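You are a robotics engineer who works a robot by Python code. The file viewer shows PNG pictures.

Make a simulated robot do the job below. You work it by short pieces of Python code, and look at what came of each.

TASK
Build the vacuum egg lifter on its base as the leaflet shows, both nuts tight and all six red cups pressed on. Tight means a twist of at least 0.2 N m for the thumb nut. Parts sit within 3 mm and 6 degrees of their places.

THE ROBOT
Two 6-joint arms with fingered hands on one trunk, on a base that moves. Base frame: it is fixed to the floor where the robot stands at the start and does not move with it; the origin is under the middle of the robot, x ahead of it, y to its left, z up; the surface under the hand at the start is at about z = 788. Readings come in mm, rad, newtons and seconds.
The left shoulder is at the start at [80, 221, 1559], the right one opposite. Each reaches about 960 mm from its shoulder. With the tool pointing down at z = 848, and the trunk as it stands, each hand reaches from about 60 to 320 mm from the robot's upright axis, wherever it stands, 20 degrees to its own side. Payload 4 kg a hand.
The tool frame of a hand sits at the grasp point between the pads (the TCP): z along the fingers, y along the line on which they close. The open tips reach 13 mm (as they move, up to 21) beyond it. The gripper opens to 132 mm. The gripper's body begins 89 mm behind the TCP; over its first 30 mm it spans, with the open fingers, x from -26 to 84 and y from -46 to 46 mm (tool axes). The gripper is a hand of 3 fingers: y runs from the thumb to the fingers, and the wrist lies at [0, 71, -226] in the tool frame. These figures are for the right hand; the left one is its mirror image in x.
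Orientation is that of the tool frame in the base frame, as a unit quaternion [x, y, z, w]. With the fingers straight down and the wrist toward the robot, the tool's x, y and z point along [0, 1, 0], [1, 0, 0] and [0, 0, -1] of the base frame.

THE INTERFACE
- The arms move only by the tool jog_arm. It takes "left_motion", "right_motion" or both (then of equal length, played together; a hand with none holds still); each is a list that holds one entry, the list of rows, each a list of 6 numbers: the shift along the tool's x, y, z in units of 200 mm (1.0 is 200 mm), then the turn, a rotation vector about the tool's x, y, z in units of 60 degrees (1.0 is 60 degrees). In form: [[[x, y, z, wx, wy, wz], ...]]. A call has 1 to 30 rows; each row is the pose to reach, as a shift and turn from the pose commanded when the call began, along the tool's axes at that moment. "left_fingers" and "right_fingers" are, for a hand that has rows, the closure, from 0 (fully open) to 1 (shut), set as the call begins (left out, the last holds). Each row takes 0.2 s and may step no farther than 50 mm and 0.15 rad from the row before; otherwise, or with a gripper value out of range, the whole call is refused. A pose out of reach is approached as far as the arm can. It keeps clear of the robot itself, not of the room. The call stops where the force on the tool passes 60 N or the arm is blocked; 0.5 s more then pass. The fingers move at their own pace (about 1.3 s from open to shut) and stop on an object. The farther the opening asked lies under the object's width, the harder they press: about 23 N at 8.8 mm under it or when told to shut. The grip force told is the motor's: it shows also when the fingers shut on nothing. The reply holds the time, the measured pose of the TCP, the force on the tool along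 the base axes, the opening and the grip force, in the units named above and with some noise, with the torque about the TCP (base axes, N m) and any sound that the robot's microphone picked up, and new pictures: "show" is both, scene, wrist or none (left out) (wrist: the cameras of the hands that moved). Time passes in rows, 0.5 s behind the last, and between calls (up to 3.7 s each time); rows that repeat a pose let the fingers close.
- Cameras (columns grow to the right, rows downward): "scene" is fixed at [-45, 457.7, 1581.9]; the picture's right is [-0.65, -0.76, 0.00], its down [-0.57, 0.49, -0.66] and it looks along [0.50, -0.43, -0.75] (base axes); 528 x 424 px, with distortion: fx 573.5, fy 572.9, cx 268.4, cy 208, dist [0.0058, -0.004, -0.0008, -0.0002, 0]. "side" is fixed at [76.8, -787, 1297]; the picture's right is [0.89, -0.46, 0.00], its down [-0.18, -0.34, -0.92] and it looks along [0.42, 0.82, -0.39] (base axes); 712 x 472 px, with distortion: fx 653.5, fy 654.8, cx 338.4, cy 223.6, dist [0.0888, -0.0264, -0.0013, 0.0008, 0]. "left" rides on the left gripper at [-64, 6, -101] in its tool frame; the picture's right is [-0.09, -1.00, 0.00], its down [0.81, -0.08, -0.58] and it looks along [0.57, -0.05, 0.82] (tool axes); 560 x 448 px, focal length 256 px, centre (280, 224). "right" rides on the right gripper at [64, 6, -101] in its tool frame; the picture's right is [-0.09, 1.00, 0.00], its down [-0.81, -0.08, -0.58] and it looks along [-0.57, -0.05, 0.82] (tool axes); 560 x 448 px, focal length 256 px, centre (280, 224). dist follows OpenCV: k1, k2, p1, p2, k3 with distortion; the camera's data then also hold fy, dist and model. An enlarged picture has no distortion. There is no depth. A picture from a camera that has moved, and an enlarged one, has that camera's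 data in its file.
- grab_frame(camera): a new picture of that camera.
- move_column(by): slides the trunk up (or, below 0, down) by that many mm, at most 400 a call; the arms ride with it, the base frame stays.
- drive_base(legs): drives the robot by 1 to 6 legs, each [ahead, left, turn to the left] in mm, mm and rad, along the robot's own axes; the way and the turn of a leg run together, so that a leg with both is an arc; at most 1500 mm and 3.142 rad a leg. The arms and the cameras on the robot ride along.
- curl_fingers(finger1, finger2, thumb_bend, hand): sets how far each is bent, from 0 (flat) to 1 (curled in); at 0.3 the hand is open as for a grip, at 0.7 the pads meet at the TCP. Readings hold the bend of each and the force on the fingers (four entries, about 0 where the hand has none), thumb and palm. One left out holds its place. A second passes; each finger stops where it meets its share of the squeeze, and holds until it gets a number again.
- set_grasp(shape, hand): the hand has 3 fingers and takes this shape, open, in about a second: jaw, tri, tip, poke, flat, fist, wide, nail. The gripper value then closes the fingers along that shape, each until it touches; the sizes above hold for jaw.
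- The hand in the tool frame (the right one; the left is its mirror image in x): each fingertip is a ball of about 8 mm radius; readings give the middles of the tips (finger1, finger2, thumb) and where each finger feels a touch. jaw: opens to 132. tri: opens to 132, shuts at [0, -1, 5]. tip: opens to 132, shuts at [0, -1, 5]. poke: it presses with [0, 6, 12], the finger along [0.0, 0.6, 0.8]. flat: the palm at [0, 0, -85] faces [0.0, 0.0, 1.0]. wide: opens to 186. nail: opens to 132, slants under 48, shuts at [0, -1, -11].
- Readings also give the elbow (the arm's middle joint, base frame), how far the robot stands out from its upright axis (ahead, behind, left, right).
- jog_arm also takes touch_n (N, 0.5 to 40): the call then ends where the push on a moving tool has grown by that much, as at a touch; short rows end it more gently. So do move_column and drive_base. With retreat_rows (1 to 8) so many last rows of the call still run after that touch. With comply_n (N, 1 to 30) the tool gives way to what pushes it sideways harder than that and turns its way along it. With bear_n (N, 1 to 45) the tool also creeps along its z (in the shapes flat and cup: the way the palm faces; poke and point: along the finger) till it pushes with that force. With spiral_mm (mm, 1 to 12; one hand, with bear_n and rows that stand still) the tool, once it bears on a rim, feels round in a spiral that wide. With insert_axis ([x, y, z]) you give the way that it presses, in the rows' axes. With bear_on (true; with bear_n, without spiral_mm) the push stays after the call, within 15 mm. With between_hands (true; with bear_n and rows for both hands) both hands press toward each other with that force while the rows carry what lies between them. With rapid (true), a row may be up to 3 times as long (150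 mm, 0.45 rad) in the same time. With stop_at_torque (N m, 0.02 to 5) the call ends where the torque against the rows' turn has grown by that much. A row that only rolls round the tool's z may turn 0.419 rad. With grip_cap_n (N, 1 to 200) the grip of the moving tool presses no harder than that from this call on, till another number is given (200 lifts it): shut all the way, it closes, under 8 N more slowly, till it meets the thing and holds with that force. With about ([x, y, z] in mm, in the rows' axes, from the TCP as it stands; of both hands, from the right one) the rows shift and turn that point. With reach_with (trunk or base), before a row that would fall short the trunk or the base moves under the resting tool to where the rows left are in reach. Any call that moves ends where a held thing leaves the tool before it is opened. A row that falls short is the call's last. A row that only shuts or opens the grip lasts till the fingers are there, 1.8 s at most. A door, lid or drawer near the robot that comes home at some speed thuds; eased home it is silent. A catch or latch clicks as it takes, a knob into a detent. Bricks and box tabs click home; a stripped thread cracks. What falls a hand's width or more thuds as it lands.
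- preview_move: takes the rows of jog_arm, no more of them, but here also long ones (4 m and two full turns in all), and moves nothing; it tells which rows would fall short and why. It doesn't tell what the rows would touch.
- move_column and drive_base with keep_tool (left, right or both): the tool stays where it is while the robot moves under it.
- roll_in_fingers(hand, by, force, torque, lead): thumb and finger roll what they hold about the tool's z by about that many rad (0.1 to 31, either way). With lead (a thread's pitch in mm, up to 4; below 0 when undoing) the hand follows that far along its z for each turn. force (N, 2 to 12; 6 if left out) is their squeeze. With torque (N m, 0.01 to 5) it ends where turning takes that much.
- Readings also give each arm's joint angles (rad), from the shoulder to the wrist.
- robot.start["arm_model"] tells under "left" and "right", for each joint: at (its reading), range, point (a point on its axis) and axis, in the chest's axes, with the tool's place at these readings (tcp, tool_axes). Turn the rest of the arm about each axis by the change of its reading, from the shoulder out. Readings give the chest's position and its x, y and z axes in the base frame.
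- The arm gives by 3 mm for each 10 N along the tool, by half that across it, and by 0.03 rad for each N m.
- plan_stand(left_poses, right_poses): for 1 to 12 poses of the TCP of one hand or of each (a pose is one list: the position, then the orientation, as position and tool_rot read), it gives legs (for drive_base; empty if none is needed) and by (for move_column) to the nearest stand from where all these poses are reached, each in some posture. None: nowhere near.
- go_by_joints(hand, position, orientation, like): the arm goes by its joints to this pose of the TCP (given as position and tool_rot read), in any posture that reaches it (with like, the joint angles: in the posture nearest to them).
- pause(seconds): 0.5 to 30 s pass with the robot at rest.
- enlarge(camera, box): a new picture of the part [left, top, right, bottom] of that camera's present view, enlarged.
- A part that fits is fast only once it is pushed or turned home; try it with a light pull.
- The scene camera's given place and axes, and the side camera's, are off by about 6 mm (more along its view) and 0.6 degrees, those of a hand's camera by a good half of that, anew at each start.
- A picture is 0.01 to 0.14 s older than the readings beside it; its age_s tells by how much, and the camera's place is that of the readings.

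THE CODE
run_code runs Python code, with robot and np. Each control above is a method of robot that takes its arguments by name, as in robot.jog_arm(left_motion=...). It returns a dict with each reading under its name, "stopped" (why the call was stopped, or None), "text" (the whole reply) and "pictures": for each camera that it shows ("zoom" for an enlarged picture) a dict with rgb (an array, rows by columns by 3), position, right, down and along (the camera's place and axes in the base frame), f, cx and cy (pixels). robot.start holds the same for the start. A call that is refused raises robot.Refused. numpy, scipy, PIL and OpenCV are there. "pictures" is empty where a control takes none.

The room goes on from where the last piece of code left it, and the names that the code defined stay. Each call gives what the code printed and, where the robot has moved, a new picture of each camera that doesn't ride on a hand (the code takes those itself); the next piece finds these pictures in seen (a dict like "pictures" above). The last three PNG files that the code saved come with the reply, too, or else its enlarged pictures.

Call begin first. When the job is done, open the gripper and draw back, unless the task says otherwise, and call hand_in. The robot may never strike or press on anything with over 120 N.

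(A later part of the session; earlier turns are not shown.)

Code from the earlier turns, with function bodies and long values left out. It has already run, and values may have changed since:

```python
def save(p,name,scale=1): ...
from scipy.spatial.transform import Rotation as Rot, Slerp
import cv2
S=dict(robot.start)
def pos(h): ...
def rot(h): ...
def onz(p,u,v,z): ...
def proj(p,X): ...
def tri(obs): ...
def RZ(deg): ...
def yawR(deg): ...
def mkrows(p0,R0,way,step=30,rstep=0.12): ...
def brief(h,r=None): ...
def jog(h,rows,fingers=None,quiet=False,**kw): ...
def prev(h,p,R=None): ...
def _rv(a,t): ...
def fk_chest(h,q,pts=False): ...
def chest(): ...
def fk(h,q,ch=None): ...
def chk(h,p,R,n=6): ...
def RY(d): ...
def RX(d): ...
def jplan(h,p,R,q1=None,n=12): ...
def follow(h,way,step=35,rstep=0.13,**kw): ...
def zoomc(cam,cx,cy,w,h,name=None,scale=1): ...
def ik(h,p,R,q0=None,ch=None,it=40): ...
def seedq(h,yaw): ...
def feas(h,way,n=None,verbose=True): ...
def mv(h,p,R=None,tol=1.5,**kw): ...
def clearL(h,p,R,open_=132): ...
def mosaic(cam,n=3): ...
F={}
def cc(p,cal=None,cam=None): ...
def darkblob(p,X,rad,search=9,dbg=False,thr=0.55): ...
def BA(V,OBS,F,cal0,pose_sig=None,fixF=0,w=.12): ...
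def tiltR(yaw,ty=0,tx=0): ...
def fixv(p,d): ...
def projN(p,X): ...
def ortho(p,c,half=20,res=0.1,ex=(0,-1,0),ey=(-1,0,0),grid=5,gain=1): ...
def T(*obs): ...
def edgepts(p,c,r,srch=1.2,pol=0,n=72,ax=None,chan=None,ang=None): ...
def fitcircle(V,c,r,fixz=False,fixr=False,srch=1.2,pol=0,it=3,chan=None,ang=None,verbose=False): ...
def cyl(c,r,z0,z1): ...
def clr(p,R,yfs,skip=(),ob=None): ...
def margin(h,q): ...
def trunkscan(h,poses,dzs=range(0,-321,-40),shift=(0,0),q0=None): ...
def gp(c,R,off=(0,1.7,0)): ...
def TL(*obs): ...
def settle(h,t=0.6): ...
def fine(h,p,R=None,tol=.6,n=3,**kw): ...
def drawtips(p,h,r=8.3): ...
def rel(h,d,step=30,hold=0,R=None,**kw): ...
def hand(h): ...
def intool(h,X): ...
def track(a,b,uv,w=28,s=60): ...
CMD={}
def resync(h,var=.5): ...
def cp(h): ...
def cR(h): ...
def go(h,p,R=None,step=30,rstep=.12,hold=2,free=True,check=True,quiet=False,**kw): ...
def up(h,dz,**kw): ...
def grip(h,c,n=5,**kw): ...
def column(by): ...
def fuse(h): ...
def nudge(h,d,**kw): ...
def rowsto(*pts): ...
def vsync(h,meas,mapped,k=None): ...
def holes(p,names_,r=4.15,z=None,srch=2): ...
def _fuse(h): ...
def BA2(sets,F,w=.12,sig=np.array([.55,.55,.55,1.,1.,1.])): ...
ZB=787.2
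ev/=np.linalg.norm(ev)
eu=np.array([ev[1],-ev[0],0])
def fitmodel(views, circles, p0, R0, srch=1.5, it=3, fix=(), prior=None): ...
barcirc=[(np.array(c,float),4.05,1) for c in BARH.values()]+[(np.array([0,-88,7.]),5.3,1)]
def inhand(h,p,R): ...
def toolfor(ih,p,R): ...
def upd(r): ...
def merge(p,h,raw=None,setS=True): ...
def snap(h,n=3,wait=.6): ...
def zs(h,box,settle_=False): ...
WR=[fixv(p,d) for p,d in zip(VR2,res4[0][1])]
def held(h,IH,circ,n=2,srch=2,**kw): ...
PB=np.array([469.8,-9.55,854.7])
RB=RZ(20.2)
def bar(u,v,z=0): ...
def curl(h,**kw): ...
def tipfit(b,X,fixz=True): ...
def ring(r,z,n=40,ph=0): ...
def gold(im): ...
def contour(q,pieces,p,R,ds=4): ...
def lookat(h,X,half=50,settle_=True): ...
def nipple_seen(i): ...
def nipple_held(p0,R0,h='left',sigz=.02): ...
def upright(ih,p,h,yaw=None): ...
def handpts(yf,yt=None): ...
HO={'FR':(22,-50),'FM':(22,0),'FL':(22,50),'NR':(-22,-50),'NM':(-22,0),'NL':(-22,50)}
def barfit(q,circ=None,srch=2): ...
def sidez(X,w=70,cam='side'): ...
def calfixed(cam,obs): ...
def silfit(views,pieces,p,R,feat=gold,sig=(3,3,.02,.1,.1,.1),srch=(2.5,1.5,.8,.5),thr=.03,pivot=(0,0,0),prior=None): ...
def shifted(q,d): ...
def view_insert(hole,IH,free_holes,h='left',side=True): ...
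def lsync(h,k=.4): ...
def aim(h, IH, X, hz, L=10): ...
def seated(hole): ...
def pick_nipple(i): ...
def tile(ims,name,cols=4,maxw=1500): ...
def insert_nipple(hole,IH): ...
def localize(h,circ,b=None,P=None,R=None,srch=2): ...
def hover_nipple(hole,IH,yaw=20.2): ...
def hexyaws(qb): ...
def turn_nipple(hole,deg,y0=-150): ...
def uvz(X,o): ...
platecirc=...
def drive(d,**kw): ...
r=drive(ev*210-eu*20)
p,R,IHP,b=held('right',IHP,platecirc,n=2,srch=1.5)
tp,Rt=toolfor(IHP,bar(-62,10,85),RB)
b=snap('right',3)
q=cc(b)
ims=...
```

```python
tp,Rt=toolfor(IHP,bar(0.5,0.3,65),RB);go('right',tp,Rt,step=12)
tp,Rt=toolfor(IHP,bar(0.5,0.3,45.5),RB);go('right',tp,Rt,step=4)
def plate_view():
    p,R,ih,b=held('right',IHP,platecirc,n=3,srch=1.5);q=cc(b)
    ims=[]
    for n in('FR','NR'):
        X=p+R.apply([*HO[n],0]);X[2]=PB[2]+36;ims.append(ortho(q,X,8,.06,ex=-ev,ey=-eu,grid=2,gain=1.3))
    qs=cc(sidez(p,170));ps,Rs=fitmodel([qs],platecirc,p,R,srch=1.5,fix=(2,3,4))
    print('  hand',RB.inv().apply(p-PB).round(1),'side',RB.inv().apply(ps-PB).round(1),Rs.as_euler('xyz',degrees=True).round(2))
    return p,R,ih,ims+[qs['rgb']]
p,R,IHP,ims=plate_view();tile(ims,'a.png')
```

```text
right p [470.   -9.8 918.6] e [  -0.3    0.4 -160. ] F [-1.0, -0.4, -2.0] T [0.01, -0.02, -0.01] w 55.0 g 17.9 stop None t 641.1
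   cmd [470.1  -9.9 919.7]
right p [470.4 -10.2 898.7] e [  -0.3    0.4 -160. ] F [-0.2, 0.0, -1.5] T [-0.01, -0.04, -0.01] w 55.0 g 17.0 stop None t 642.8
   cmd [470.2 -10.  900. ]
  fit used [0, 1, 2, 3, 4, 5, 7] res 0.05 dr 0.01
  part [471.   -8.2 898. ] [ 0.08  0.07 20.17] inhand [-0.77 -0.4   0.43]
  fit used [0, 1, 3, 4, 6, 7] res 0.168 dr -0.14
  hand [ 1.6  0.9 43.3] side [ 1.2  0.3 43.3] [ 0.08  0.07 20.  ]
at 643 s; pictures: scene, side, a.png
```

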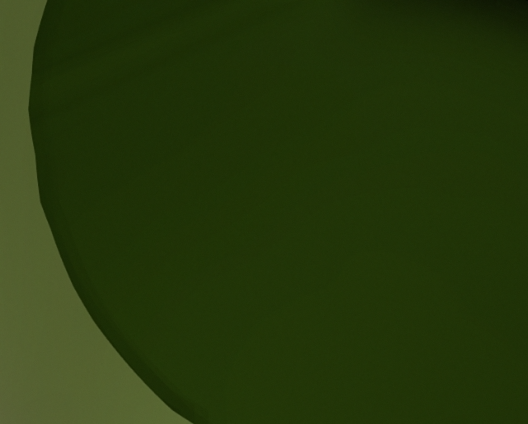

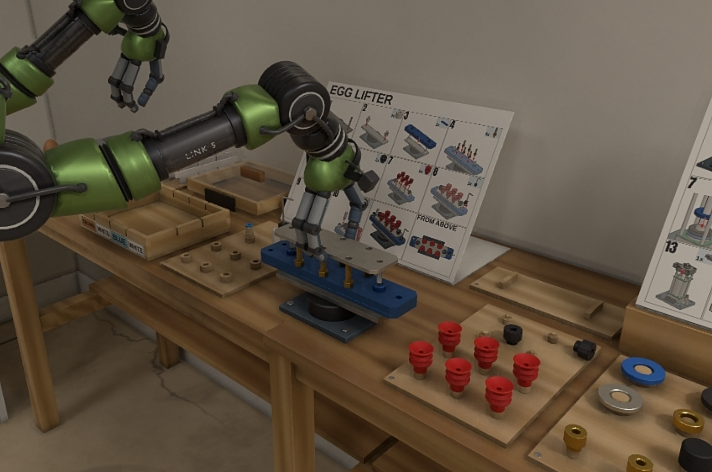

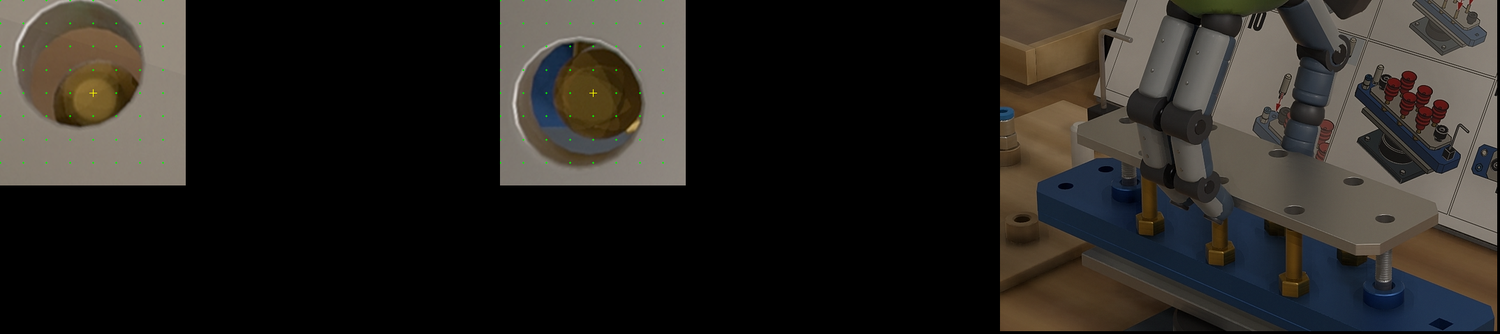

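```python
r=go('right',[470.3,-9.8,PB[2]+30],step=1,touch_n=3,hold=0,free=False);hand('right')
p,R,ih,b=held('right',IHP,[platecirc[i] for i in(0,1,2,3,4,5,7)],n=2,srch=1.)
tile([sidez(bar(0,0,25),170)['rgb']],'a.png')
```

```text
right p [470.   -9.7 884.4] e [  -0.2    0.5 -160. ] F [-0.2, 0.8, -1.0] T [0.0, -0.01, 0.03] w 55.0 g 18.7 stop None t 647.0
   cmd [470.3  -9.8 884.7]
  tips [[11.2, 34.2, 4.6], [-12.2, 35.3, 5.6], [-0.3, -37.2, 3.2]] ff [8.6, 8.5, 0.1, 0.0, 17.3, 0.0] touch [[10.9, 27.8, 4.8], [-12.5, 28.4, 4.5], [-0.1, -31.4, 4.3]]
  fit used [0, 1, 2, 3, 4, 5, 6] res 0.096 dr 0.06
  part [470.   -8.9 883.8] [ 0.03 -0.04 20.13] inhand [-0.75 -0.32  0.35]
at 648 s; pictures: scene, side, a.png
```

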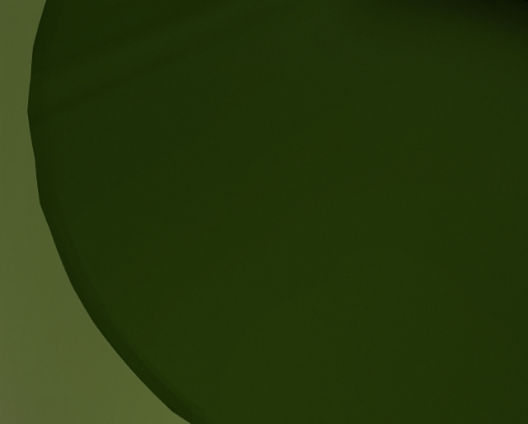

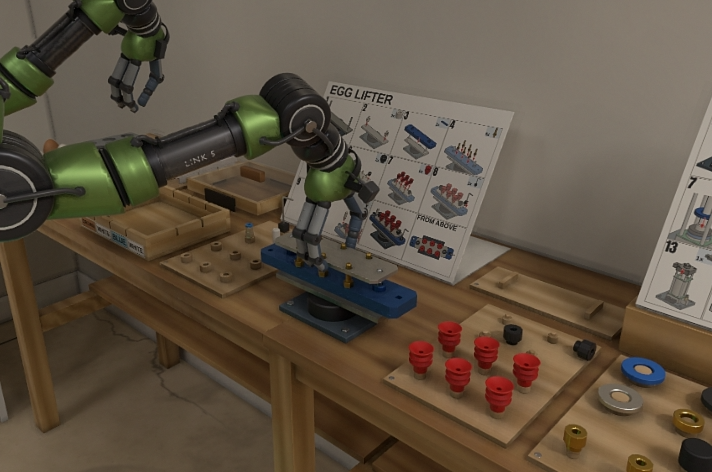

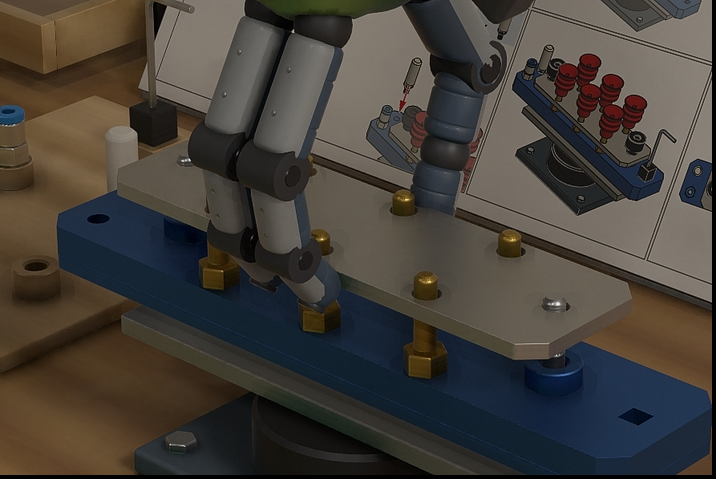

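```python
r=go('right',[470.3,-9.8,PB[2]+12],step=1.2,touch_n=4,hold=0,free=False);hand('right')
p,R,ih,b=held('right',IHP,[platecirc[i] for i in(0,1,2,3,4,5,7)],n=2,srch=1.)
if p[2]<PB[2]+16:
    grip('right',1-76/132,n=5);up('right',70,step=12)
tile([sidez(bar(0,0,25),170)['rgb'],sidez(bar(0,-70,15),80)['rgb']],'a.png')
```

```text
right p [471.   -9.9 869.8] e [  -0.3    0.4 -160. ] F [0.2, 0.2, 0.6] T [0.03, -0.03, 0.02] w 54.9 g 18.6 stop stopped in row 15 (right hand): the force on the tool changed by as much as was asked; the commanded pose now lies on the row's line, as far along as the tool got t 651.4
   cmd [470.3  -9.8 869.8]
  tips [[11.2, 34.2, 4.6], [-12.2, 35.3, 5.6], [-0.3, -37.2, 3.2]] ff [9.4, 8.0, 0.1, 0.1, 18.0, 0.1] touch [[11.4, 28.5, 5.1], [-12.5, 28.6, 4.9], [0.9, -31.2, 3.8]]
  fit used [0, 1, 2, 3, 4, 5, 6] res 0.074 dr 0.09
  part [470.5  -8.7 869.1] [-0.31 -0.28 20.19] inhand [-0.7  -0.29  0.11]
right p [471.3  -9.9 868.6] e [  -0.3    0.4 -160. ] F [0.1, 0.2, 0.1] T [0.03, 0.01, 0.0] w 74.8 g 0.0 stop None t 653.9
  tips [[12.3, 44.8, 4.7], [-11.3, 45.9, 4.8], [0.4, -46.6, 3.9]] ff [0.1, 0.0, 0.0, 0.0, 0.0, 0.0] touch [[11.7, 29.3, 4.5], [-11.9, 28.5, 5.5], [0.4, -31.0, 4.6]]
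right p [468.8  -8.6 939. ] e [  -0.3    0.4 -160. ] F [0.1, -0.1, -0.8] T [0.01, -0.03, 0.02] w 74.8 g 0.0 stop None t 656.3
   cmd [469.8  -9.4 939.5]
at 656 s; pictures: scene, side, a.png
```

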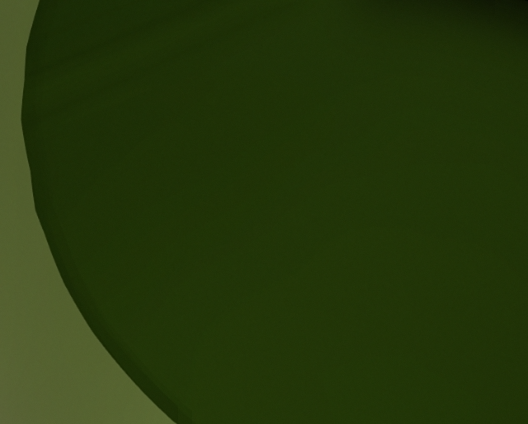

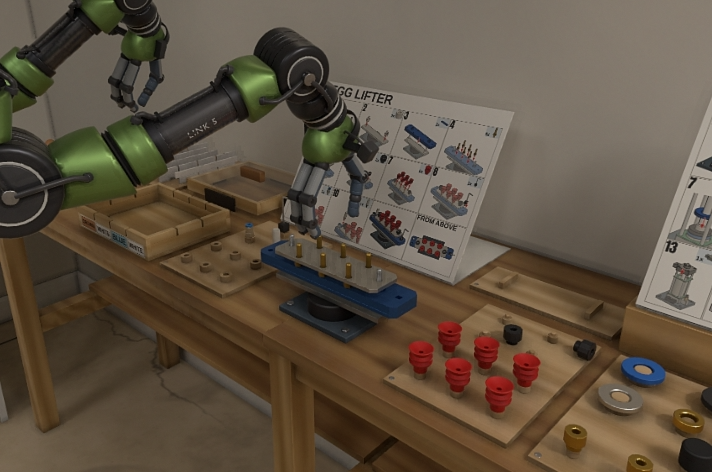

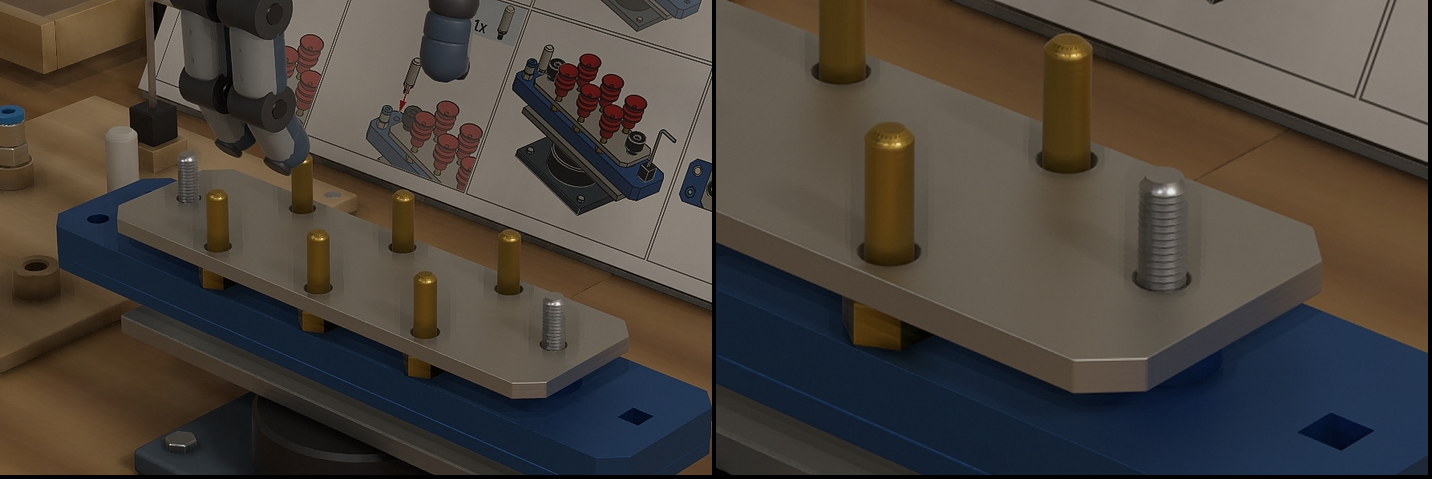

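```python
def horiz(phi,alpha=0):
    z=np.array([np.cos(np.radians(phi)),np.sin(np.radians(phi)),0]);x=np.array([0,0,1.]);return Rot.from_matrix(np.array([x,np.cross(z,x),z]).T)*RY(-alpha)
print(horiz(0,20).apply([0,0,1]))
A0=chest()[1]
def scan(h,p,Rs,ch,q0):
    out=[];q=q0
    for R in Rs:
        q2,e=ik(h,p,R,q,ch,it=60);out.append(f'{margin(h,q2):.2f}' if e<1 else '--');q=q2 if e<1 else q
    return ' '.join(out)
for s in(0,100):
  for dz in(-60,-160):
    ch=(np.array([4+ev[0]*s,ev[1]*s,1583+dz]),np.eye(3));print('shift',s,'dz',dz)
    for n in('sL','sR'): print(' ',n,scan('right',[*F[n][:2],900],[yawR(y) for y in range(-170,41,15)],ch,seedq('right',-150)))
    print('  horiz',scan('right',[*F['sR'][:2],901],[horiz(f) for f in range(-30,121,15)],ch,np.array([0,-.3,0,1.5,1.2,.8,0.])),ik('right',[*F['sR'][:2],901],horiz(45),[0,-.3,0,1.5,1.2,.8,0.],ch)[0].round(2))
    print('  nuts',scan('right',[650,-205,806],[yawR(-120)],ch,seedq('right',-120)),scan('right',[712,-277,803],[yawR(-163)],ch,seedq('right',-160)))
print(list(range(-170,41,15)))
tile([np.zeros((8,8,3),np.uint8)],'a.png')
```

```text
[ 0.94   0.    -0.342]
shift 0 dz -60
  sL -- -- -- 0.26 0.60 0.81 0.66 0.50 0.35 0.21 0.09 -- -- -- --
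  sR -- 0.07 0.43 0.74 0.72 0.56 0.40 0.25 0.12 0.00 -- -- -- -- --
  horiz 0.74 0.60 0.68 0.65 0.56 0.31 -- -- -- -- -- [ 0.25  0.15  0.    0.68 -1.68  1.69  2.4 ]
  nuts -- --
shift 0 dz -160
  sL -- -- -- 0.18 0.47 0.57 0.43 0.28 0.13 -- -- -- -- -- --
  sR -- 0.03 0.33 0.55 0.49 0.34 0.18 0.03 -- -- -- -- -- -- --
  horiz 0.57 0.28 0.44 0.29 0.20 0.19 0.02 -- -- -- -- [ 0.25 -0.07  0.    1.32  1.52 -1.73 -0.33]
  nuts 0.80 0.50
shift 100 dz -60
  sL -- -- 0.19 0.54 0.83 0.67 0.51 0.35 0.21 0.08 -- -- -- -- --
  sR 0.00 0.38 0.70 0.76 0.60 0.44 0.29 0.16 0.04 -- -- -- -- -- --
  horiz 0.61 0.65 0.69 0.57 0.37 -- -- -- -- -- -- [ 0.47  0.54  0.    0.03 -1.9   1.78  2.11]
  nuts -- --
shift 100 dz -160
  sL -- -- 0.13 0.42 0.57 0.44 0.29 0.13 -- -- -- -- -- -- --
  sR -- 0.28 0.56 0.52 0.37 0.22 0.07 -- -- -- -- -- -- -- --
  horiz 0.29 0.38 0.31 0.20 0.19 0.08 -- -- -- -- -- [ 0.47  0.11  0.    1.1   1.43 -1.93 -0.38]
  nuts 0.43 --
[-170, -155, -140, -125, -110, -95, -80, -65, -50, -35, -20, -5, 10, 25, 40]
at 656 s; pictures: a.png
```

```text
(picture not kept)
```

```python
go('right',[480,-10,990],yawR(-130))
xy=np.array(S['robot x, y, heading'][:2]);r=drive(-xy+[-3,0])
upd(robot.set_grasp(shape='tip',hand='right'))
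Rn=yawR(-125)
go('right',[*F['nut1'][:2],960],Rn,fingers=0.76)
OB={}
for i in range(1,7): OB[f'c{i}']=[cyl(F[f'c{i}'],16,808,833),cyl(F[f'c{i}'],8.5,ZB,808)]
for i in range(1,5): OB[f'peg{i}']=[cyl(F[f'peg{i}'],7.7,ZB,796.5),cyl(F[f'peg{i}'],3.4,ZB,801)]
OB['nut2']=[cyl([712,-277],15,ZB,813),cyl([708,-266],9,ZB,809)]
print([(y,clr(gp([*F['nut1'][:2],807],yawR(y),(0,1.7,0)),yawR(y),[24,16])) for y in range(-160,-60,10)]);hand('right')
tile([np.zeros((8,8,3),np.uint8)],'a.png')
```

```text
right p [481.3 -10.  991.5] e [  -0.1    0.2 -130.1] F [0.2, -0.9, -0.3] T [0.02, 0.02, 0.0] w 74.8 g 0.0 stop None t 658.5
   cmd [480.3 -10.  990.4]
None [0.1, -1.7, -0.004] [0.8, 0.1, 1433.8]
left p [ 398.5  302.  1026.9] e [ -20.    -0.2 -145. ] F [-0.6, 0.2, -0.5] T [-0.02, 0.03, -0.02] w 27.8 g 0.0 stop None t 662.0
right p [ 569.9 -204.3  990.9] e [  -0.1    0.2 -130.2] F [0.4, -0.8, 0.4] T [0.02, 0.03, -0.02] w 74.8 g 0.0 stop None t 662.0
right p [ 647.1 -202.3  961. ] e [  -0.1   -0.1 -125.3] F [0.1, -0.2, -0.7] T [0.02, -0.01, -0.04] w 29.7 g 0.0 stop None t 665.2
   cmd [ 649.7 -204.1  960.3]
[(-160, (3.9, 'peg1')), (-150, (6.9, 'peg1')), (-140, (6.3, 'peg2')), (-130, (4.9, 'peg2')), (-120, (5.0, 'peg2')), (-110, (6.3, 'peg2')), (-100, (9.0, 'peg2')), (-90, (7.4, 'peg2')), (-80, (5.4, 'peg2')), (-70, (4.8, 'peg2'))]
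  tips [[12.5, 21.7, 4.2], [-12.3, 21.6, 4.7], [-0.9, -22.4, 4.2]] ff [0.0, 0.0, 0.1, 0.0, 0.0, 0.0] touch [[11.7, 29.3, 4.5], [-11.9, 28.5, 5.5], [0.4, -31.0, 4.6]]
at 665 s; pictures: scene, side, a.png
```

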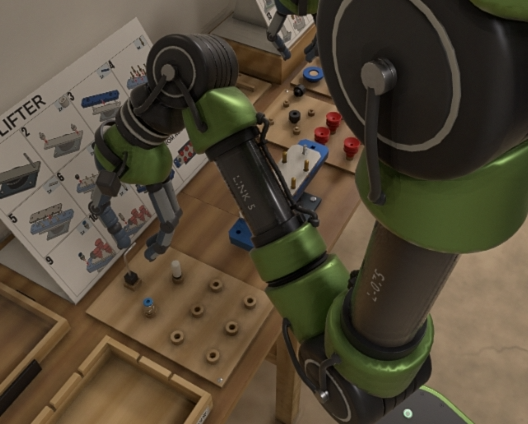

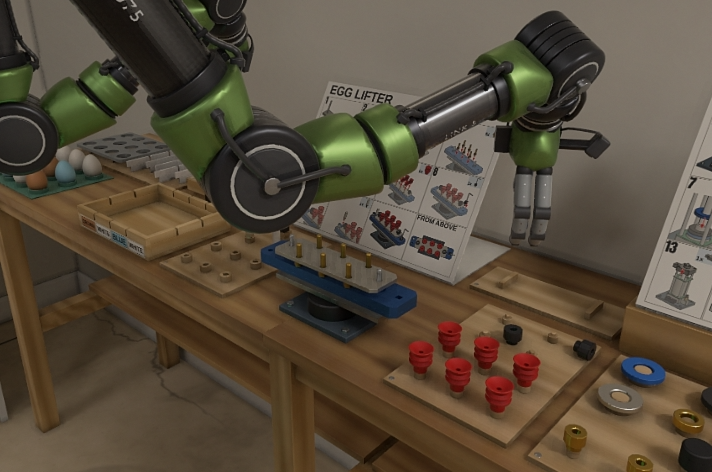

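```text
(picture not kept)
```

```python
Rn=yawR(-102);NO=np.array([0,1.7,0.])
go('right',gp([*F['nut1'][:2],850],Rn,NO),Rn,fingers=0.73)
def nutfit(X,fixz=True,h='right',half=45):
    q=lookat(h,X,half);x=fitcircle([q],X,5.3,fixz=fixz,srch=1.5,pol=0);y=fitcircle([q],X,12.7,fixz=True,srch=2,pol=1,ang=None)
    return q,x,y
F['nut1'][2]=809.0
q,x,y=nutfit(F['nut1']);print(x,y,F['nut1'])
tile([q['rgb'],ortho(q,F['nut1'],18,.08,grid=3,gain=2.2)],'a.png')
```

```text
right p [ 649.3 -201.4  851.4] e [  -0.2   -0.  -101.7] F [-0.8, -0.1, -0.1] T [0.0, -0.01, 0.0] w 35.1 g 0.1 stop None t 667.9
   cmd [ 650.6 -202.8  850.2]
(array([ 649.943, -204.306,  809.   ,    5.172]), 0.12, 72) (array([ 650.894, -204.024,  809.   ,   12.681]), 0.11, 72) [ 650.545 -204.695  809.   ]
at 669 s; pictures: scene, side, a.png
```

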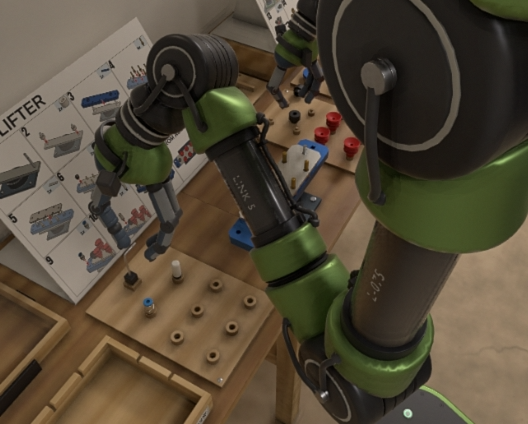

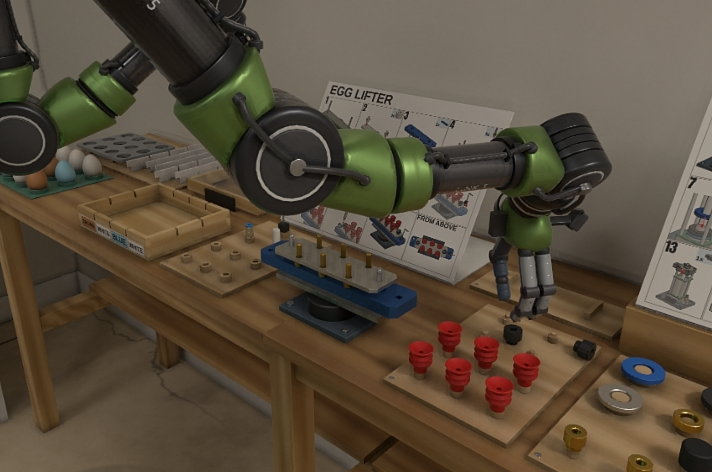

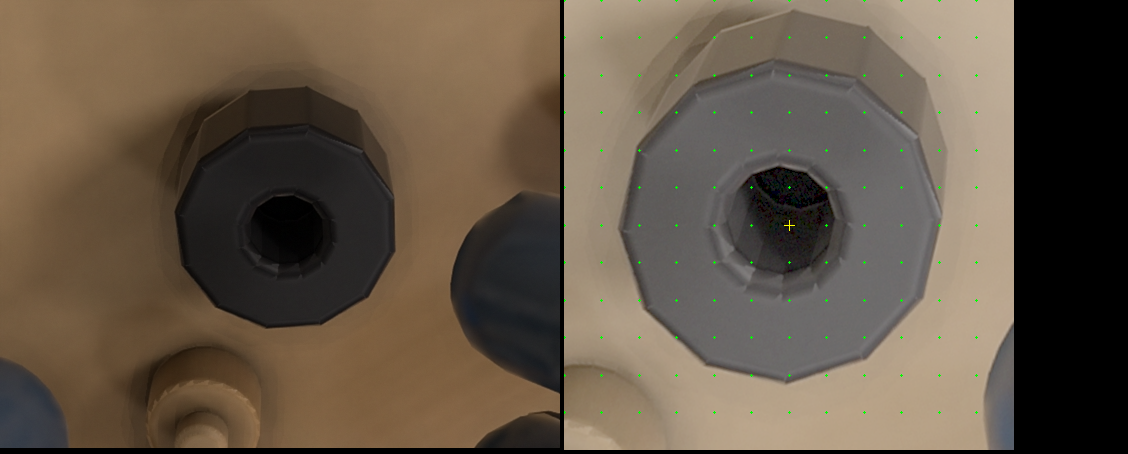

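```python
vsync('right',[650.8,-204.05],F['nut1'])
r=go('right',gp([*F['nut1'][:2],807.3],Rn,NO),Rn,step=4,touch_n=3,hold=0)
def dark(im):
    f=im.astype(np.float32)+3;return -np.log(f.sum(-1))*.25-(f[...,0]-f[...,2])/f.sum(-1)
# nut frame: origin at the middle of its top face
def nut_in(h='right',z=-1.7,c=(0,1.7),half=45):
    X=pos(h)+rot(h).apply([c[0],c[1],z]);q=lookat(h,X,half);X=pos(h)+rot(h).apply([c[0],c[1],z])
    x=fitcircle([q],X,4.3,fixz=True,srch=2.2,pol=1);return q,x
q,x=nut_in();print(x,intool('right',x[0]))
grip('right',1.0,n=6,grip_cap_n=10)
up('right',25,step=4);hand('right')
q,x=nut_in();print(x,intool('right',x[0]))
tile([ortho(q,x[0][:3],18,.08,grid=3,gain=2.2),sidez(pos('right'),70)['rgb']],'a.png')
```

```text
vsync [-0.63  1.5 ] 0.51
right p [ 652.4 -205.   806.4] e [  -0.2   -0.  -101.7] F [-1.1, -0.4, 0.3] T [0.02, 0.02, 0.02] w 35.1 g 0.0 stop None t 671.8
   cmd [ 651.1 -203.3  807.2]
(array([ 649.631, -205.132,  807.24 ,    3.786]), 0.24, 56) [-3.268  1.41  -1.686]
right p [ 652.3 -204.9  806.3] e [  -0.2   -0.  -101.7] F [0.1, -0.4, 0.1] T [0.02, -0.01, -0.01] w 17.7 g 7.1 stop None t 674.4
  tips [[12.2, 12.0, 4.9], [-11.9, 19.0, 4.9], [-0.1, -17.8, 3.0]] ff [2.8, 3.2, 0.1, 0.0, 6.1, 0.0] touch [[7.3, 8.1, 5.1], [-7.7, 12.7, 5.6], [0.8, -10.8, 3.2]]
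right p [ 652.9 -203.6  831.2] e [  -0.2   -0.  -101.7] F [-0.6, -0.7, -0.1] T [-0.03, -0.04, 0.0] w 17.5 g 7.3 stop None t 676.3
   cmd [ 651.4 -203.3  832. ]
  tips [[12.2, 12.0, 4.9], [-11.9, 19.0, 4.9], [-0.1, -17.8, 3.0]] ff [2.8, 3.2, 0.0, 0.1, 6.1, 0.1] touch [[7.5, 7.0, 5.0], [-8.2, 13.0, 5.1], [0.9, -11.2, 4.3]]
(array([ 651.42 , -203.855,  833.28 ,    3.186]), 0.17, 53) [-2.291  1.845 -1.691]
at 677 s; pictures: scene, side, a.png
```

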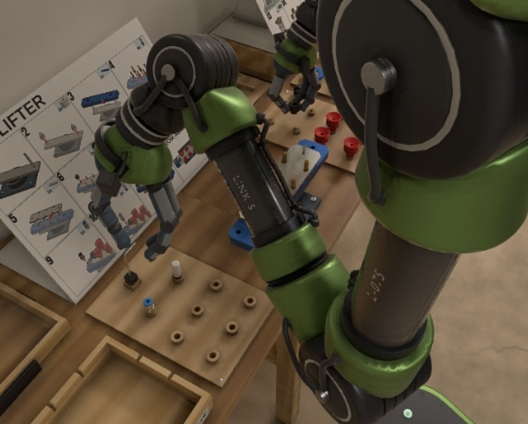

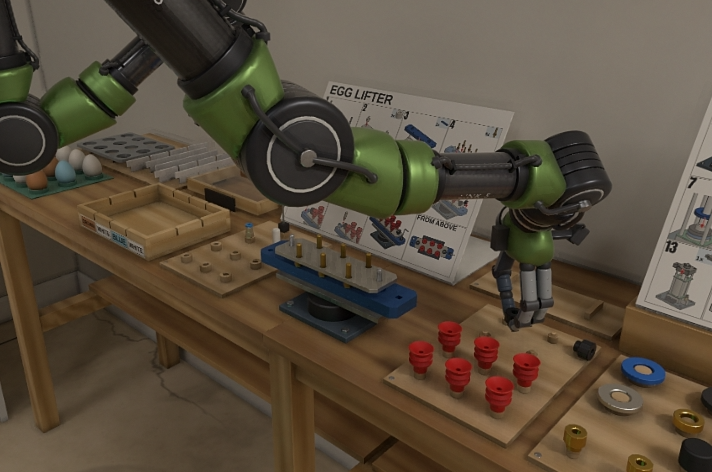

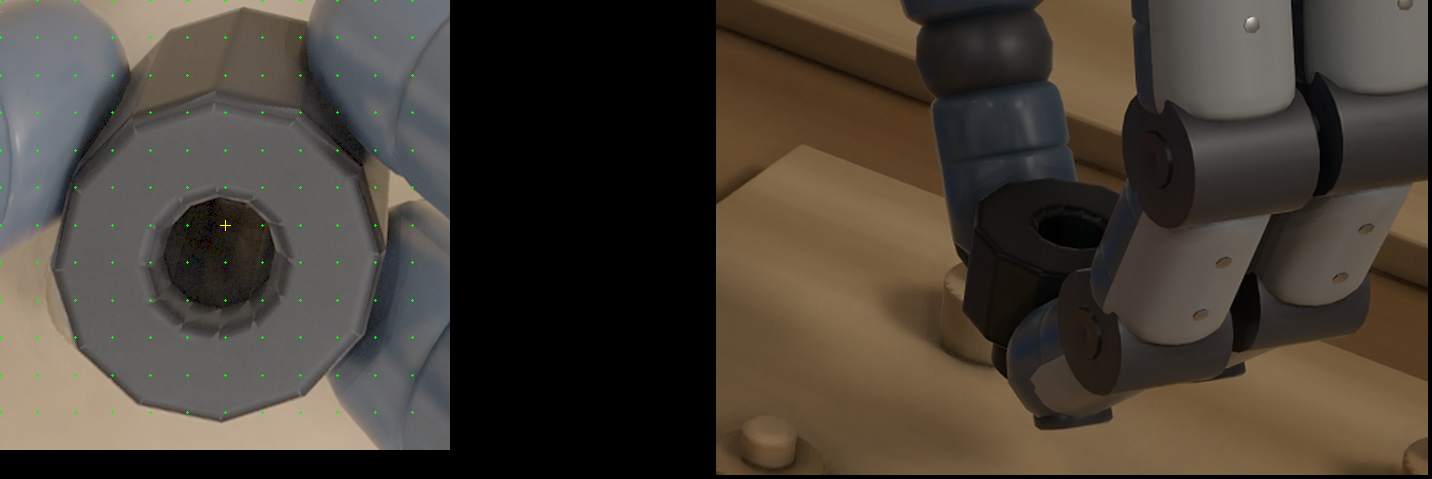

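```python
def dark(im): return -np.log(im.astype(np.float32).mean(-1)+6)*.2
NUT=[np.vstack([ring(12.3,0,12),ring(13,-.8,12),ring(13,-13.3,12),ring(12.3,-14,12)]),np.vstack([ring(8,-14),ring(8,-21.3),ring(7.4,-22)])]
def nutpose(X,R0=None,h='right',side=False,sig=(3,3,.05,.003,.003,.3),pieces=None,half=48):
    q=lookat(h,np.array(X)-[0,0,5],half);V=[q]+([cc(sidez(X,80))] if side else [])
    best=None
    p,R,ims=silfit(V,pieces or NUT,X,R0 or RZ(0),feat=dark,sig=sig,srch=(4,2.5,1.5,.8,.5),thr=.03,pivot=(0,0,-7))
    print('  nut',p.round(1),R.as_euler('xyz',degrees=True).round(1),'intool',intool(h,p).round(1));return p,R,ims
r=go('right',[*cp('right')[:2],806],step=2,touch_n=2.5,hold=0,free=False)
grip('right',0.73,n=5)
p,R,ims=nutpose([*(pos('right')+rot('right').apply([-4,1.5,0]))[:2],809.0])
for t in range(4):
    e=intool('right',p)-[0,1.7,-1.7]
    if np.abs(e[:2]).max()<.9: break
    nudge('right',e*[.9,.9,.5],quiet=True);p,R,ims=nutpose([*p[:2],809.0],RZ(R.as_euler('xyz',degrees=True)[2]))
tile(ims,'a.png')
```

```text
right p [ 654.2 -203.4  805.5] e [  -0.2   -0.  -101.7] F [0.3, 0.3, 0.2] T [0.02, -0.02, 0.0] w 15.6 g 6.8 stop None t 680.3
   cmd [ 651.4 -203.3  806. ]
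right p [ 654.  -203.6  805. ] e [  -0.2   -0.  -101.7] F [-0.3, -0.4, -0.1] T [0.02, -0.01, 0.0] w 35.2 g 0.1 stop None t 682.3
  tips [[12.5, 24.7, 5.6], [-12.2, 25.6, 5.0], [0.0, -27.1, 4.1]] ff [0.0, 0.0, 0.0, 0.0, 0.1, 0.1] touch [[6.8, 8.3, 5.1], [-8.1, 11.5, 5.1], [1.2, -12.2, 4.3]]
  sil inl 0.97 found [0.92]
  nut [ 650.4 -203.5  809. ] [0.  0.  1.2] intool [-4.2  0.9 -4.2]
  sil inl 0.95 found [0.88]
  nut [ 649.1 -203.1  809. ] [0.  0.  1.4] intool [-0.4  2.1 -2.3]
at 684 s; pictures: scene, side, a.png
```

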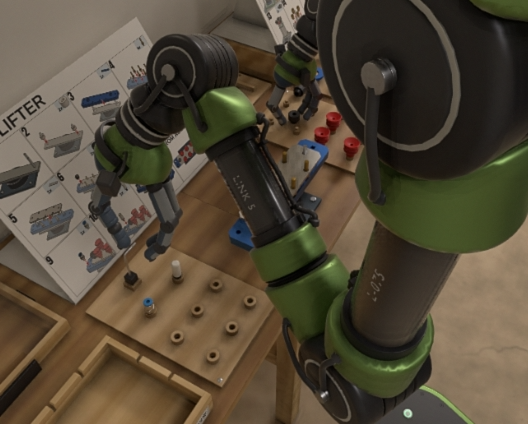

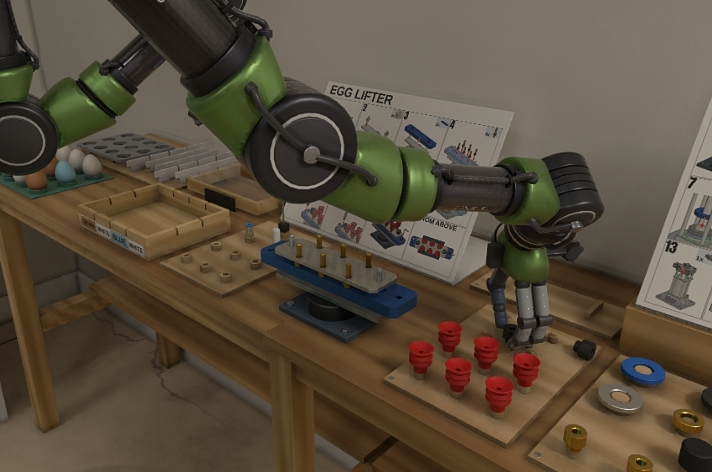

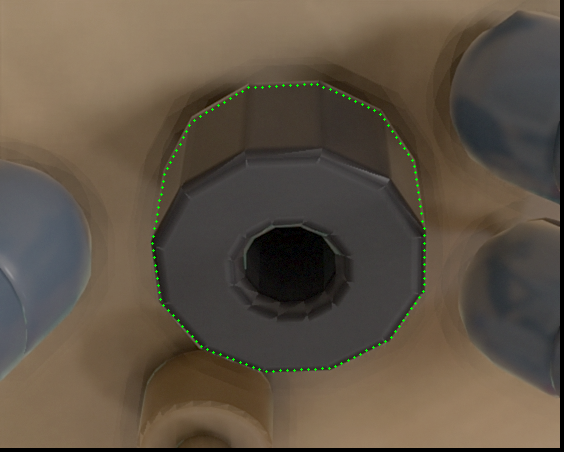

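```python
grip('right',1.0,n=6,grip_cap_n=10);IHN=inhand('right',p,R)
up('right',25,step=4);hand('right')
def nutheld(IH,side=True,sig=(1.5,1.5,.3,.04,.04,.1)):
    settle('right');p,R,ims=nutpose(pos('right')+rot('right').apply(IH[0]),rot('right')*IH[1],side=side,sig=sig);return p,R,inhand('right',p,R),ims
p,R,IHN,ims0=nutheld(IHN,side=False)
go('right',[640,-200,960],step=20)
go('right',[*F['sL'][:2],950],yawR(-115),step=25)
column(90)
go('right',gp([*F['sL'][:2],925],yawR(-115),(0,1.7,0)),yawR(-115),step=20)
p,R,IHN,ims=nutheld(IHN);tile(ims0+ims,'a.png')
```

```text
right p [ 649.6 -201.9  806.8] e [  -0.2   -0.  -101.7] F [-0.2, 1.2, -0.1] T [0.0, 0.02, 0.02] w 17.5 g 6.6 stop None t 686.2
  tips [[11.8, 16.0, 5.3], [-12.5, 16.3, 5.6], [0.0, -16.8, 3.7]] ff [3.2, 3.1, 0.0, 0.0, 6.6, 0.1] touch [[6.0, 11.7, 5.3], [-6.6, 11.9, 4.3], [-0.1, -9.7, 3.9]]
right p [ 649.2 -203.   832.7] e [  -0.2   -0.  -101.7] F [0.1, -0.5, 0.5] T [0.03, -0.01, -0.03] w 17.7 g 7.0 stop None t 688.1
   cmd [ 648.1 -202.1  832.3]
  tips [[11.8, 16.0, 5.3], [-12.5, 16.3, 5.6], [0.0, -16.8, 3.7]] ff [3.3, 3.2, 0.1, 0.0, 6.6, 0.1] touch [[6.6, 12.4, 5.4], [-6.2, 12.2, 5.0], [-0.6, -9.5, 4.7]]
  sil inl 0.75 found [0.75]
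  nut [ 648.5 -205.1  835.3] [ 1.2  1.1 -0.3] intool [-0.6  2.5 -3. ]
right p [ 641.4 -199.4  960.8] e [  -0.2   -0.  -101.7] F [0.3, 0.5, -0.5] T [0.02, -0.01, -0.02] w 17.7 g 6.7 stop None t 691.9
   cmd [ 640.1 -200.   960. ]
right p [439.6  72.3 949.5] e [   0.3    0.4 -114.7] F [0.5, 0.5, -0.3] T [-0.05, -0.02, 0.01] w 17.7 g 7.0 stop None t 696.0
   cmd [439.6  73.3 949.9]
right p [ 441.4   71.7 1039.8] e [   0.3    0.4 -114.7] F [0.4, -0.4, 0.1] T [0.01, 0.03, -0.01] w 17.7 g 7.1 stop None t 699.0
left p [ 398.   302.7 1116.2] e [ -20.    -0.2 -145. ] F [0.9, 0.3, 0.6] T [-0.02, -0.02, 0.01] w 27.8 g 0.0 stop None t 699.6
[0.8, 0.4, 1522.5] None
right p [439.6  74.5 924. ] e [   0.1    0.1 -114.8] F [0.0, -0.9, -0.2] T [-0.02, 0.0, 0.02] w 17.9 g 6.8 stop None t 702.0
   cmd [440.2  74.9 924.8]
  sil inl 0.84 found [0.74, 0.25]
  nut [439.8  72.4 927. ] [  1.1   1.5 -13.7] intool [-0.4  2.3 -2.7]
at 703 s; pictures: scene, side, a.png
```

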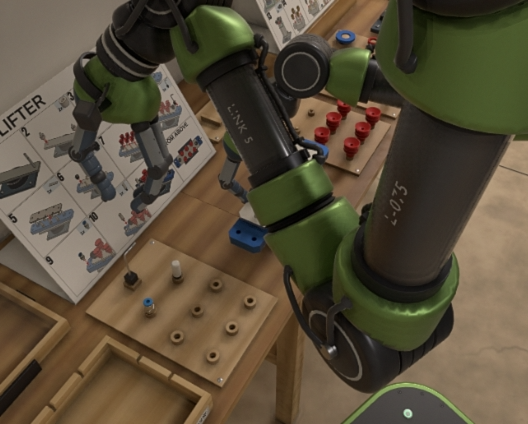

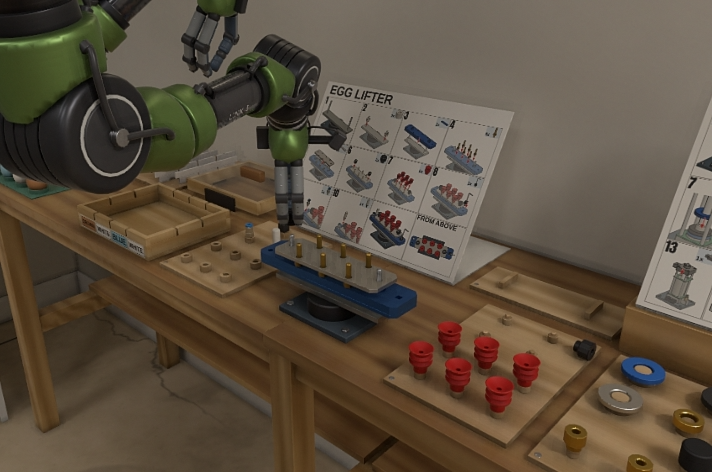

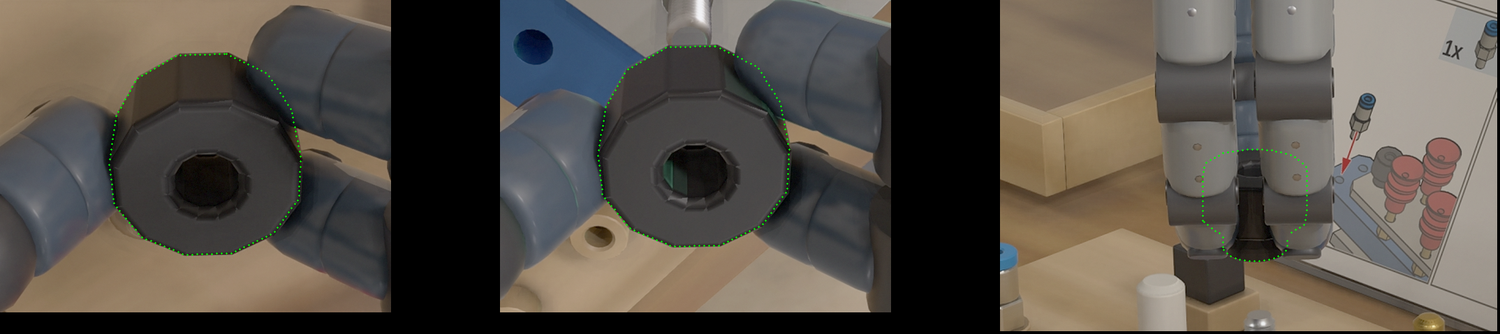

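```python
Rn=yawR(-45);off=np.array([-.4,2.2,0])
go('right',gp([*F['sL'][:2],918],Rn,off),Rn)
b=snap('right',2);d=localize('right',barcirc[6:8],b);lsync('right',.5);print(pos('right')-cp('right'))
go('right',gp([*F['sL'][:2],909],Rn,off),Rn,step=3,free=False)
b=snap('right',2);d=localize('right',barcirc[6:8],b);print(pos('right')-cp('right'));lsync('right',.35)
r=go('right',gp([*F['sL'][:2],890],Rn,off),Rn,step=1,touch_n=3,hold=0,free=False);hand('right')
print([l for l in r['text'].split('\n') if 'sound' in l or 'allow' in l])
p,R,IHN,ims=nutheld(IHN);tile(ims,'a.png')
```

```text
right p [439.8  75.8 917.6] e [  0.1  -0.  -45.2] F [-1.0, -0.4, -1.2] T [0.02, 0.0, 0.03] w 16.0 g 6.9 stop None t 706.1
   cmd [438.9  75.5 917.8]
  loc [-1.6  -0.72  0.  ] 2
[-0.025  0.087 -0.567]
right p [439.   75.  909.6] e [  0.1  -0.  -45.2] F [0.0, 0.5, -0.6] T [-0.01, -0.01, 0.0] w 16.0 g 6.4 stop None t 708.3
   cmd [438.3  75.3 909. ]
  loc [-1.04 -1.51  0.  ] 2
[-0.953 -1.783  0.76 ]
right p [439.5  75.6 891.8] e [  0.1  -0.  -45.2] F [-1.3, -1.0, 0.0] T [0.02, 0.01, -0.01] w 16.1 g 9.9 stop stopped in row 20 (right hand): the force on the tool changed by as much as was asked; the commanded pose now lies on the row's line, as far along as the tool got t 713.5
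   cmd [438.3  75.3 891.8]
  tips [[11.8, 16.0, 5.3], [-11.8, 15.0, 4.7], [0.0, -16.8, 3.7]] ff [4.8, 5.7, 0.0, 0.1, 9.3, 0.0] touch [[7.0, 12.2, 5.0], [-7.9, 10.5, 4.5], [0.4, -10.2, 4.4]]
["right joints allow a turn about the tool's z of: [1.571, -0.698]"]
  sil inl 0.8 found [0.84, 0.65]
  nut [440.6  73.6 894.9] [ 0.7  0.7 55.3] intool [-0.7  2.7 -3.1]
at 715 s; pictures: scene, side, a.png
```

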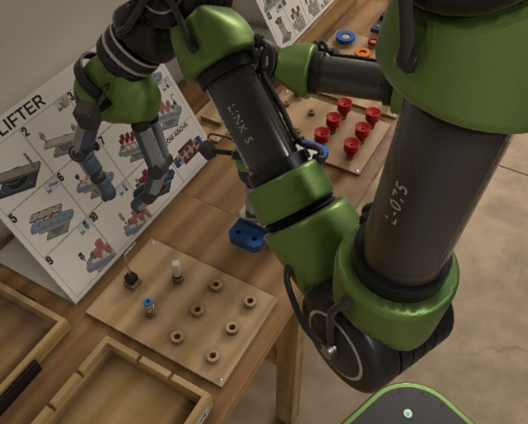

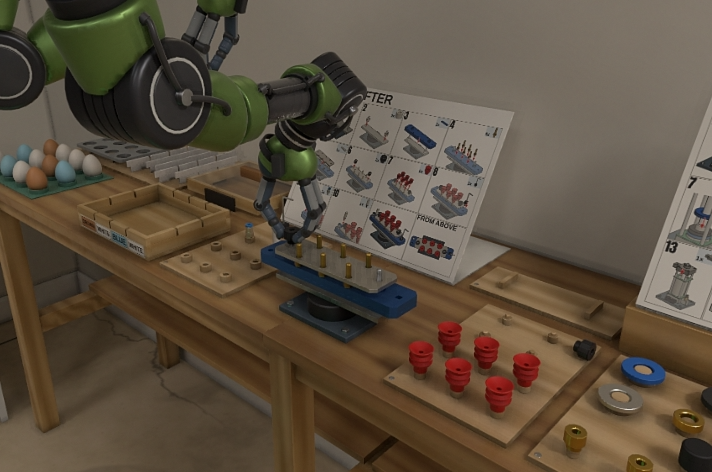

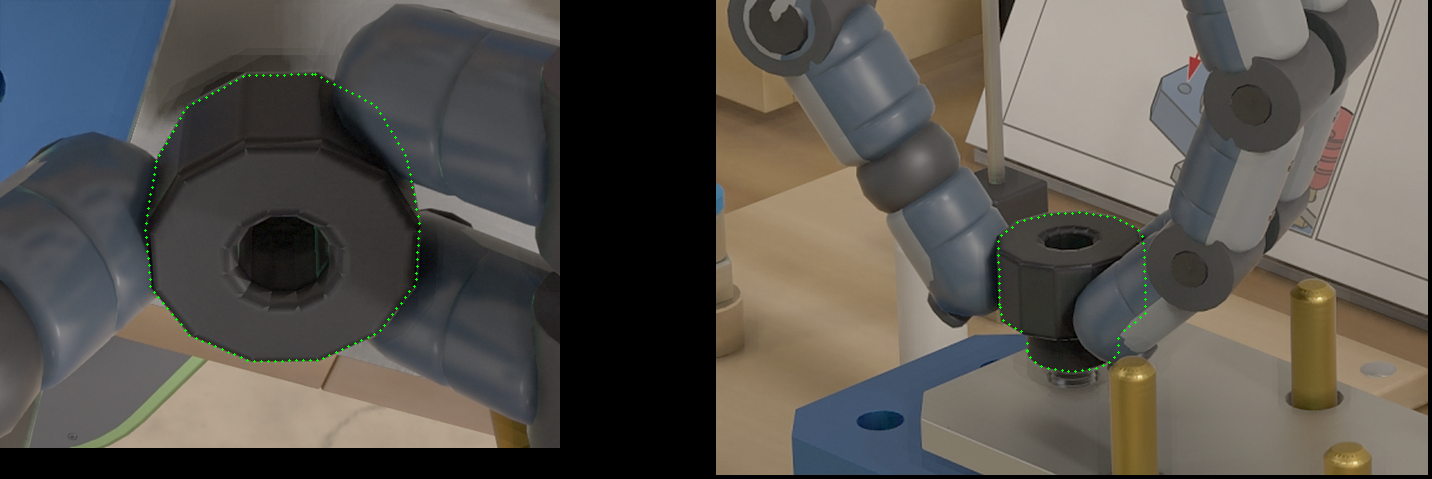

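```python
def sounds(r): 
    s=[l for l in r['text'].split('\n') if any(w in l for w in('sound','heard','click','thud','crack','rolled','felt'))]
    if s: print('  ',s)
def nutz(n,w=70):
    X=np.array([*F[n][:2],892.]);q=cc(sidez(X,w));return q
r=go('right',cp('right')+[0,0,-2],step=.7,hold=3,free=False);sounds(r)
r=upd(robot.pause(seconds=1));brief('right')
def turn(h,deg,dz,ax,rstep=.1,**kw):
    # turn about the vertical line through ax, clockwise from above for deg>0
    c=CMD[h];p0,R0=c['p'].copy(),c['R'];n=max(1,int(np.ceil(abs(np.radians(deg))/rstep)));way=[]
    for i in range(1,n+1):
        Q=RZ(-deg*i/n);a=np.array([ax[0],ax[1],p0[2]]);way.append((a+Q.apply(p0-a)+[0,0,dz*i/n],Q*R0))
    rows=mkrows(p0,R0,way,50,.149);r=jog(h,rows,quiet=True,**kw)
    if r['stopped']:
        ys=[(w[1].inv()*rot(h)).magnitude() for w in way];j=int(np.argmin(ys));c['p']=way[j][0];a=(rot(h)*way[j][1].inv()).as_rotvec()[2];c['R']=Rot.from_rotvec([0,0,a])*way[j][1]
    else: c['p'],c['R']=way[-1]
    c['last']=pos(h);c['lastR']=rot(h);brief(h);sounds(r);return r
AX=cp('right')+cR('right').apply(off)
r=turn('right',72,-.25,AX,stop_at_torque=.2);hand('right')
r=upd(robot.pause(seconds=1));brief('right')
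p,R,IHN,ims=nutheld(IHN);tile(ims,'a.png')
```

```text
right p [439.1  76.1 891.4] e [  0.2  -0.2 -45. ] F [0.1, -1.9, 2.6] T [-0.04, -0.02, 0.01] w 16.4 g 9.9 stop None t 715.9
   cmd [438.3  75.3 889.8]
right p [439.1  76.1 891.4] e [  0.2  -0.2 -45. ] F [-0.1, -2.6, 3.8] T [-0.05, -0.01, -0.02] w 16.4 g 10.1 stop None t 716.9
right p [441.5  75.5 890.3] e [   0.2    0.1 -116.7] F [0.3, 2.1, 1.8] T [0.05, 0.04, 0.05] w 17.2 g 9.8 stop None t 720.2
  tips [[11.7, 15.5, 4.3], [-11.5, 15.5, 5.6], [-0.1, -16.5, 3.9]] ff [5.6, 6.2, 0.0, 0.1, 10.6, 0.1] touch [[6.6, 11.9, 4.3], [-7.8, 10.8, 4.5], [0.3, -10.1, 3.8]]
right p [441.3  75.2 890.1] e [   0.1    0.  -116.7] F [0.2, 2.5, 1.6] T [0.04, -0.05, 0.02] w 17.6 g 10.0 stop None t 721.2
  sil inl 0.68 found [0.74, 0.17]
  nut [439.5  74.4 893.4] [  1.4   1.7 -16.6] intool [-1.   1.9 -3.1]
at 722 s; pictures: scene, side, a.png
```

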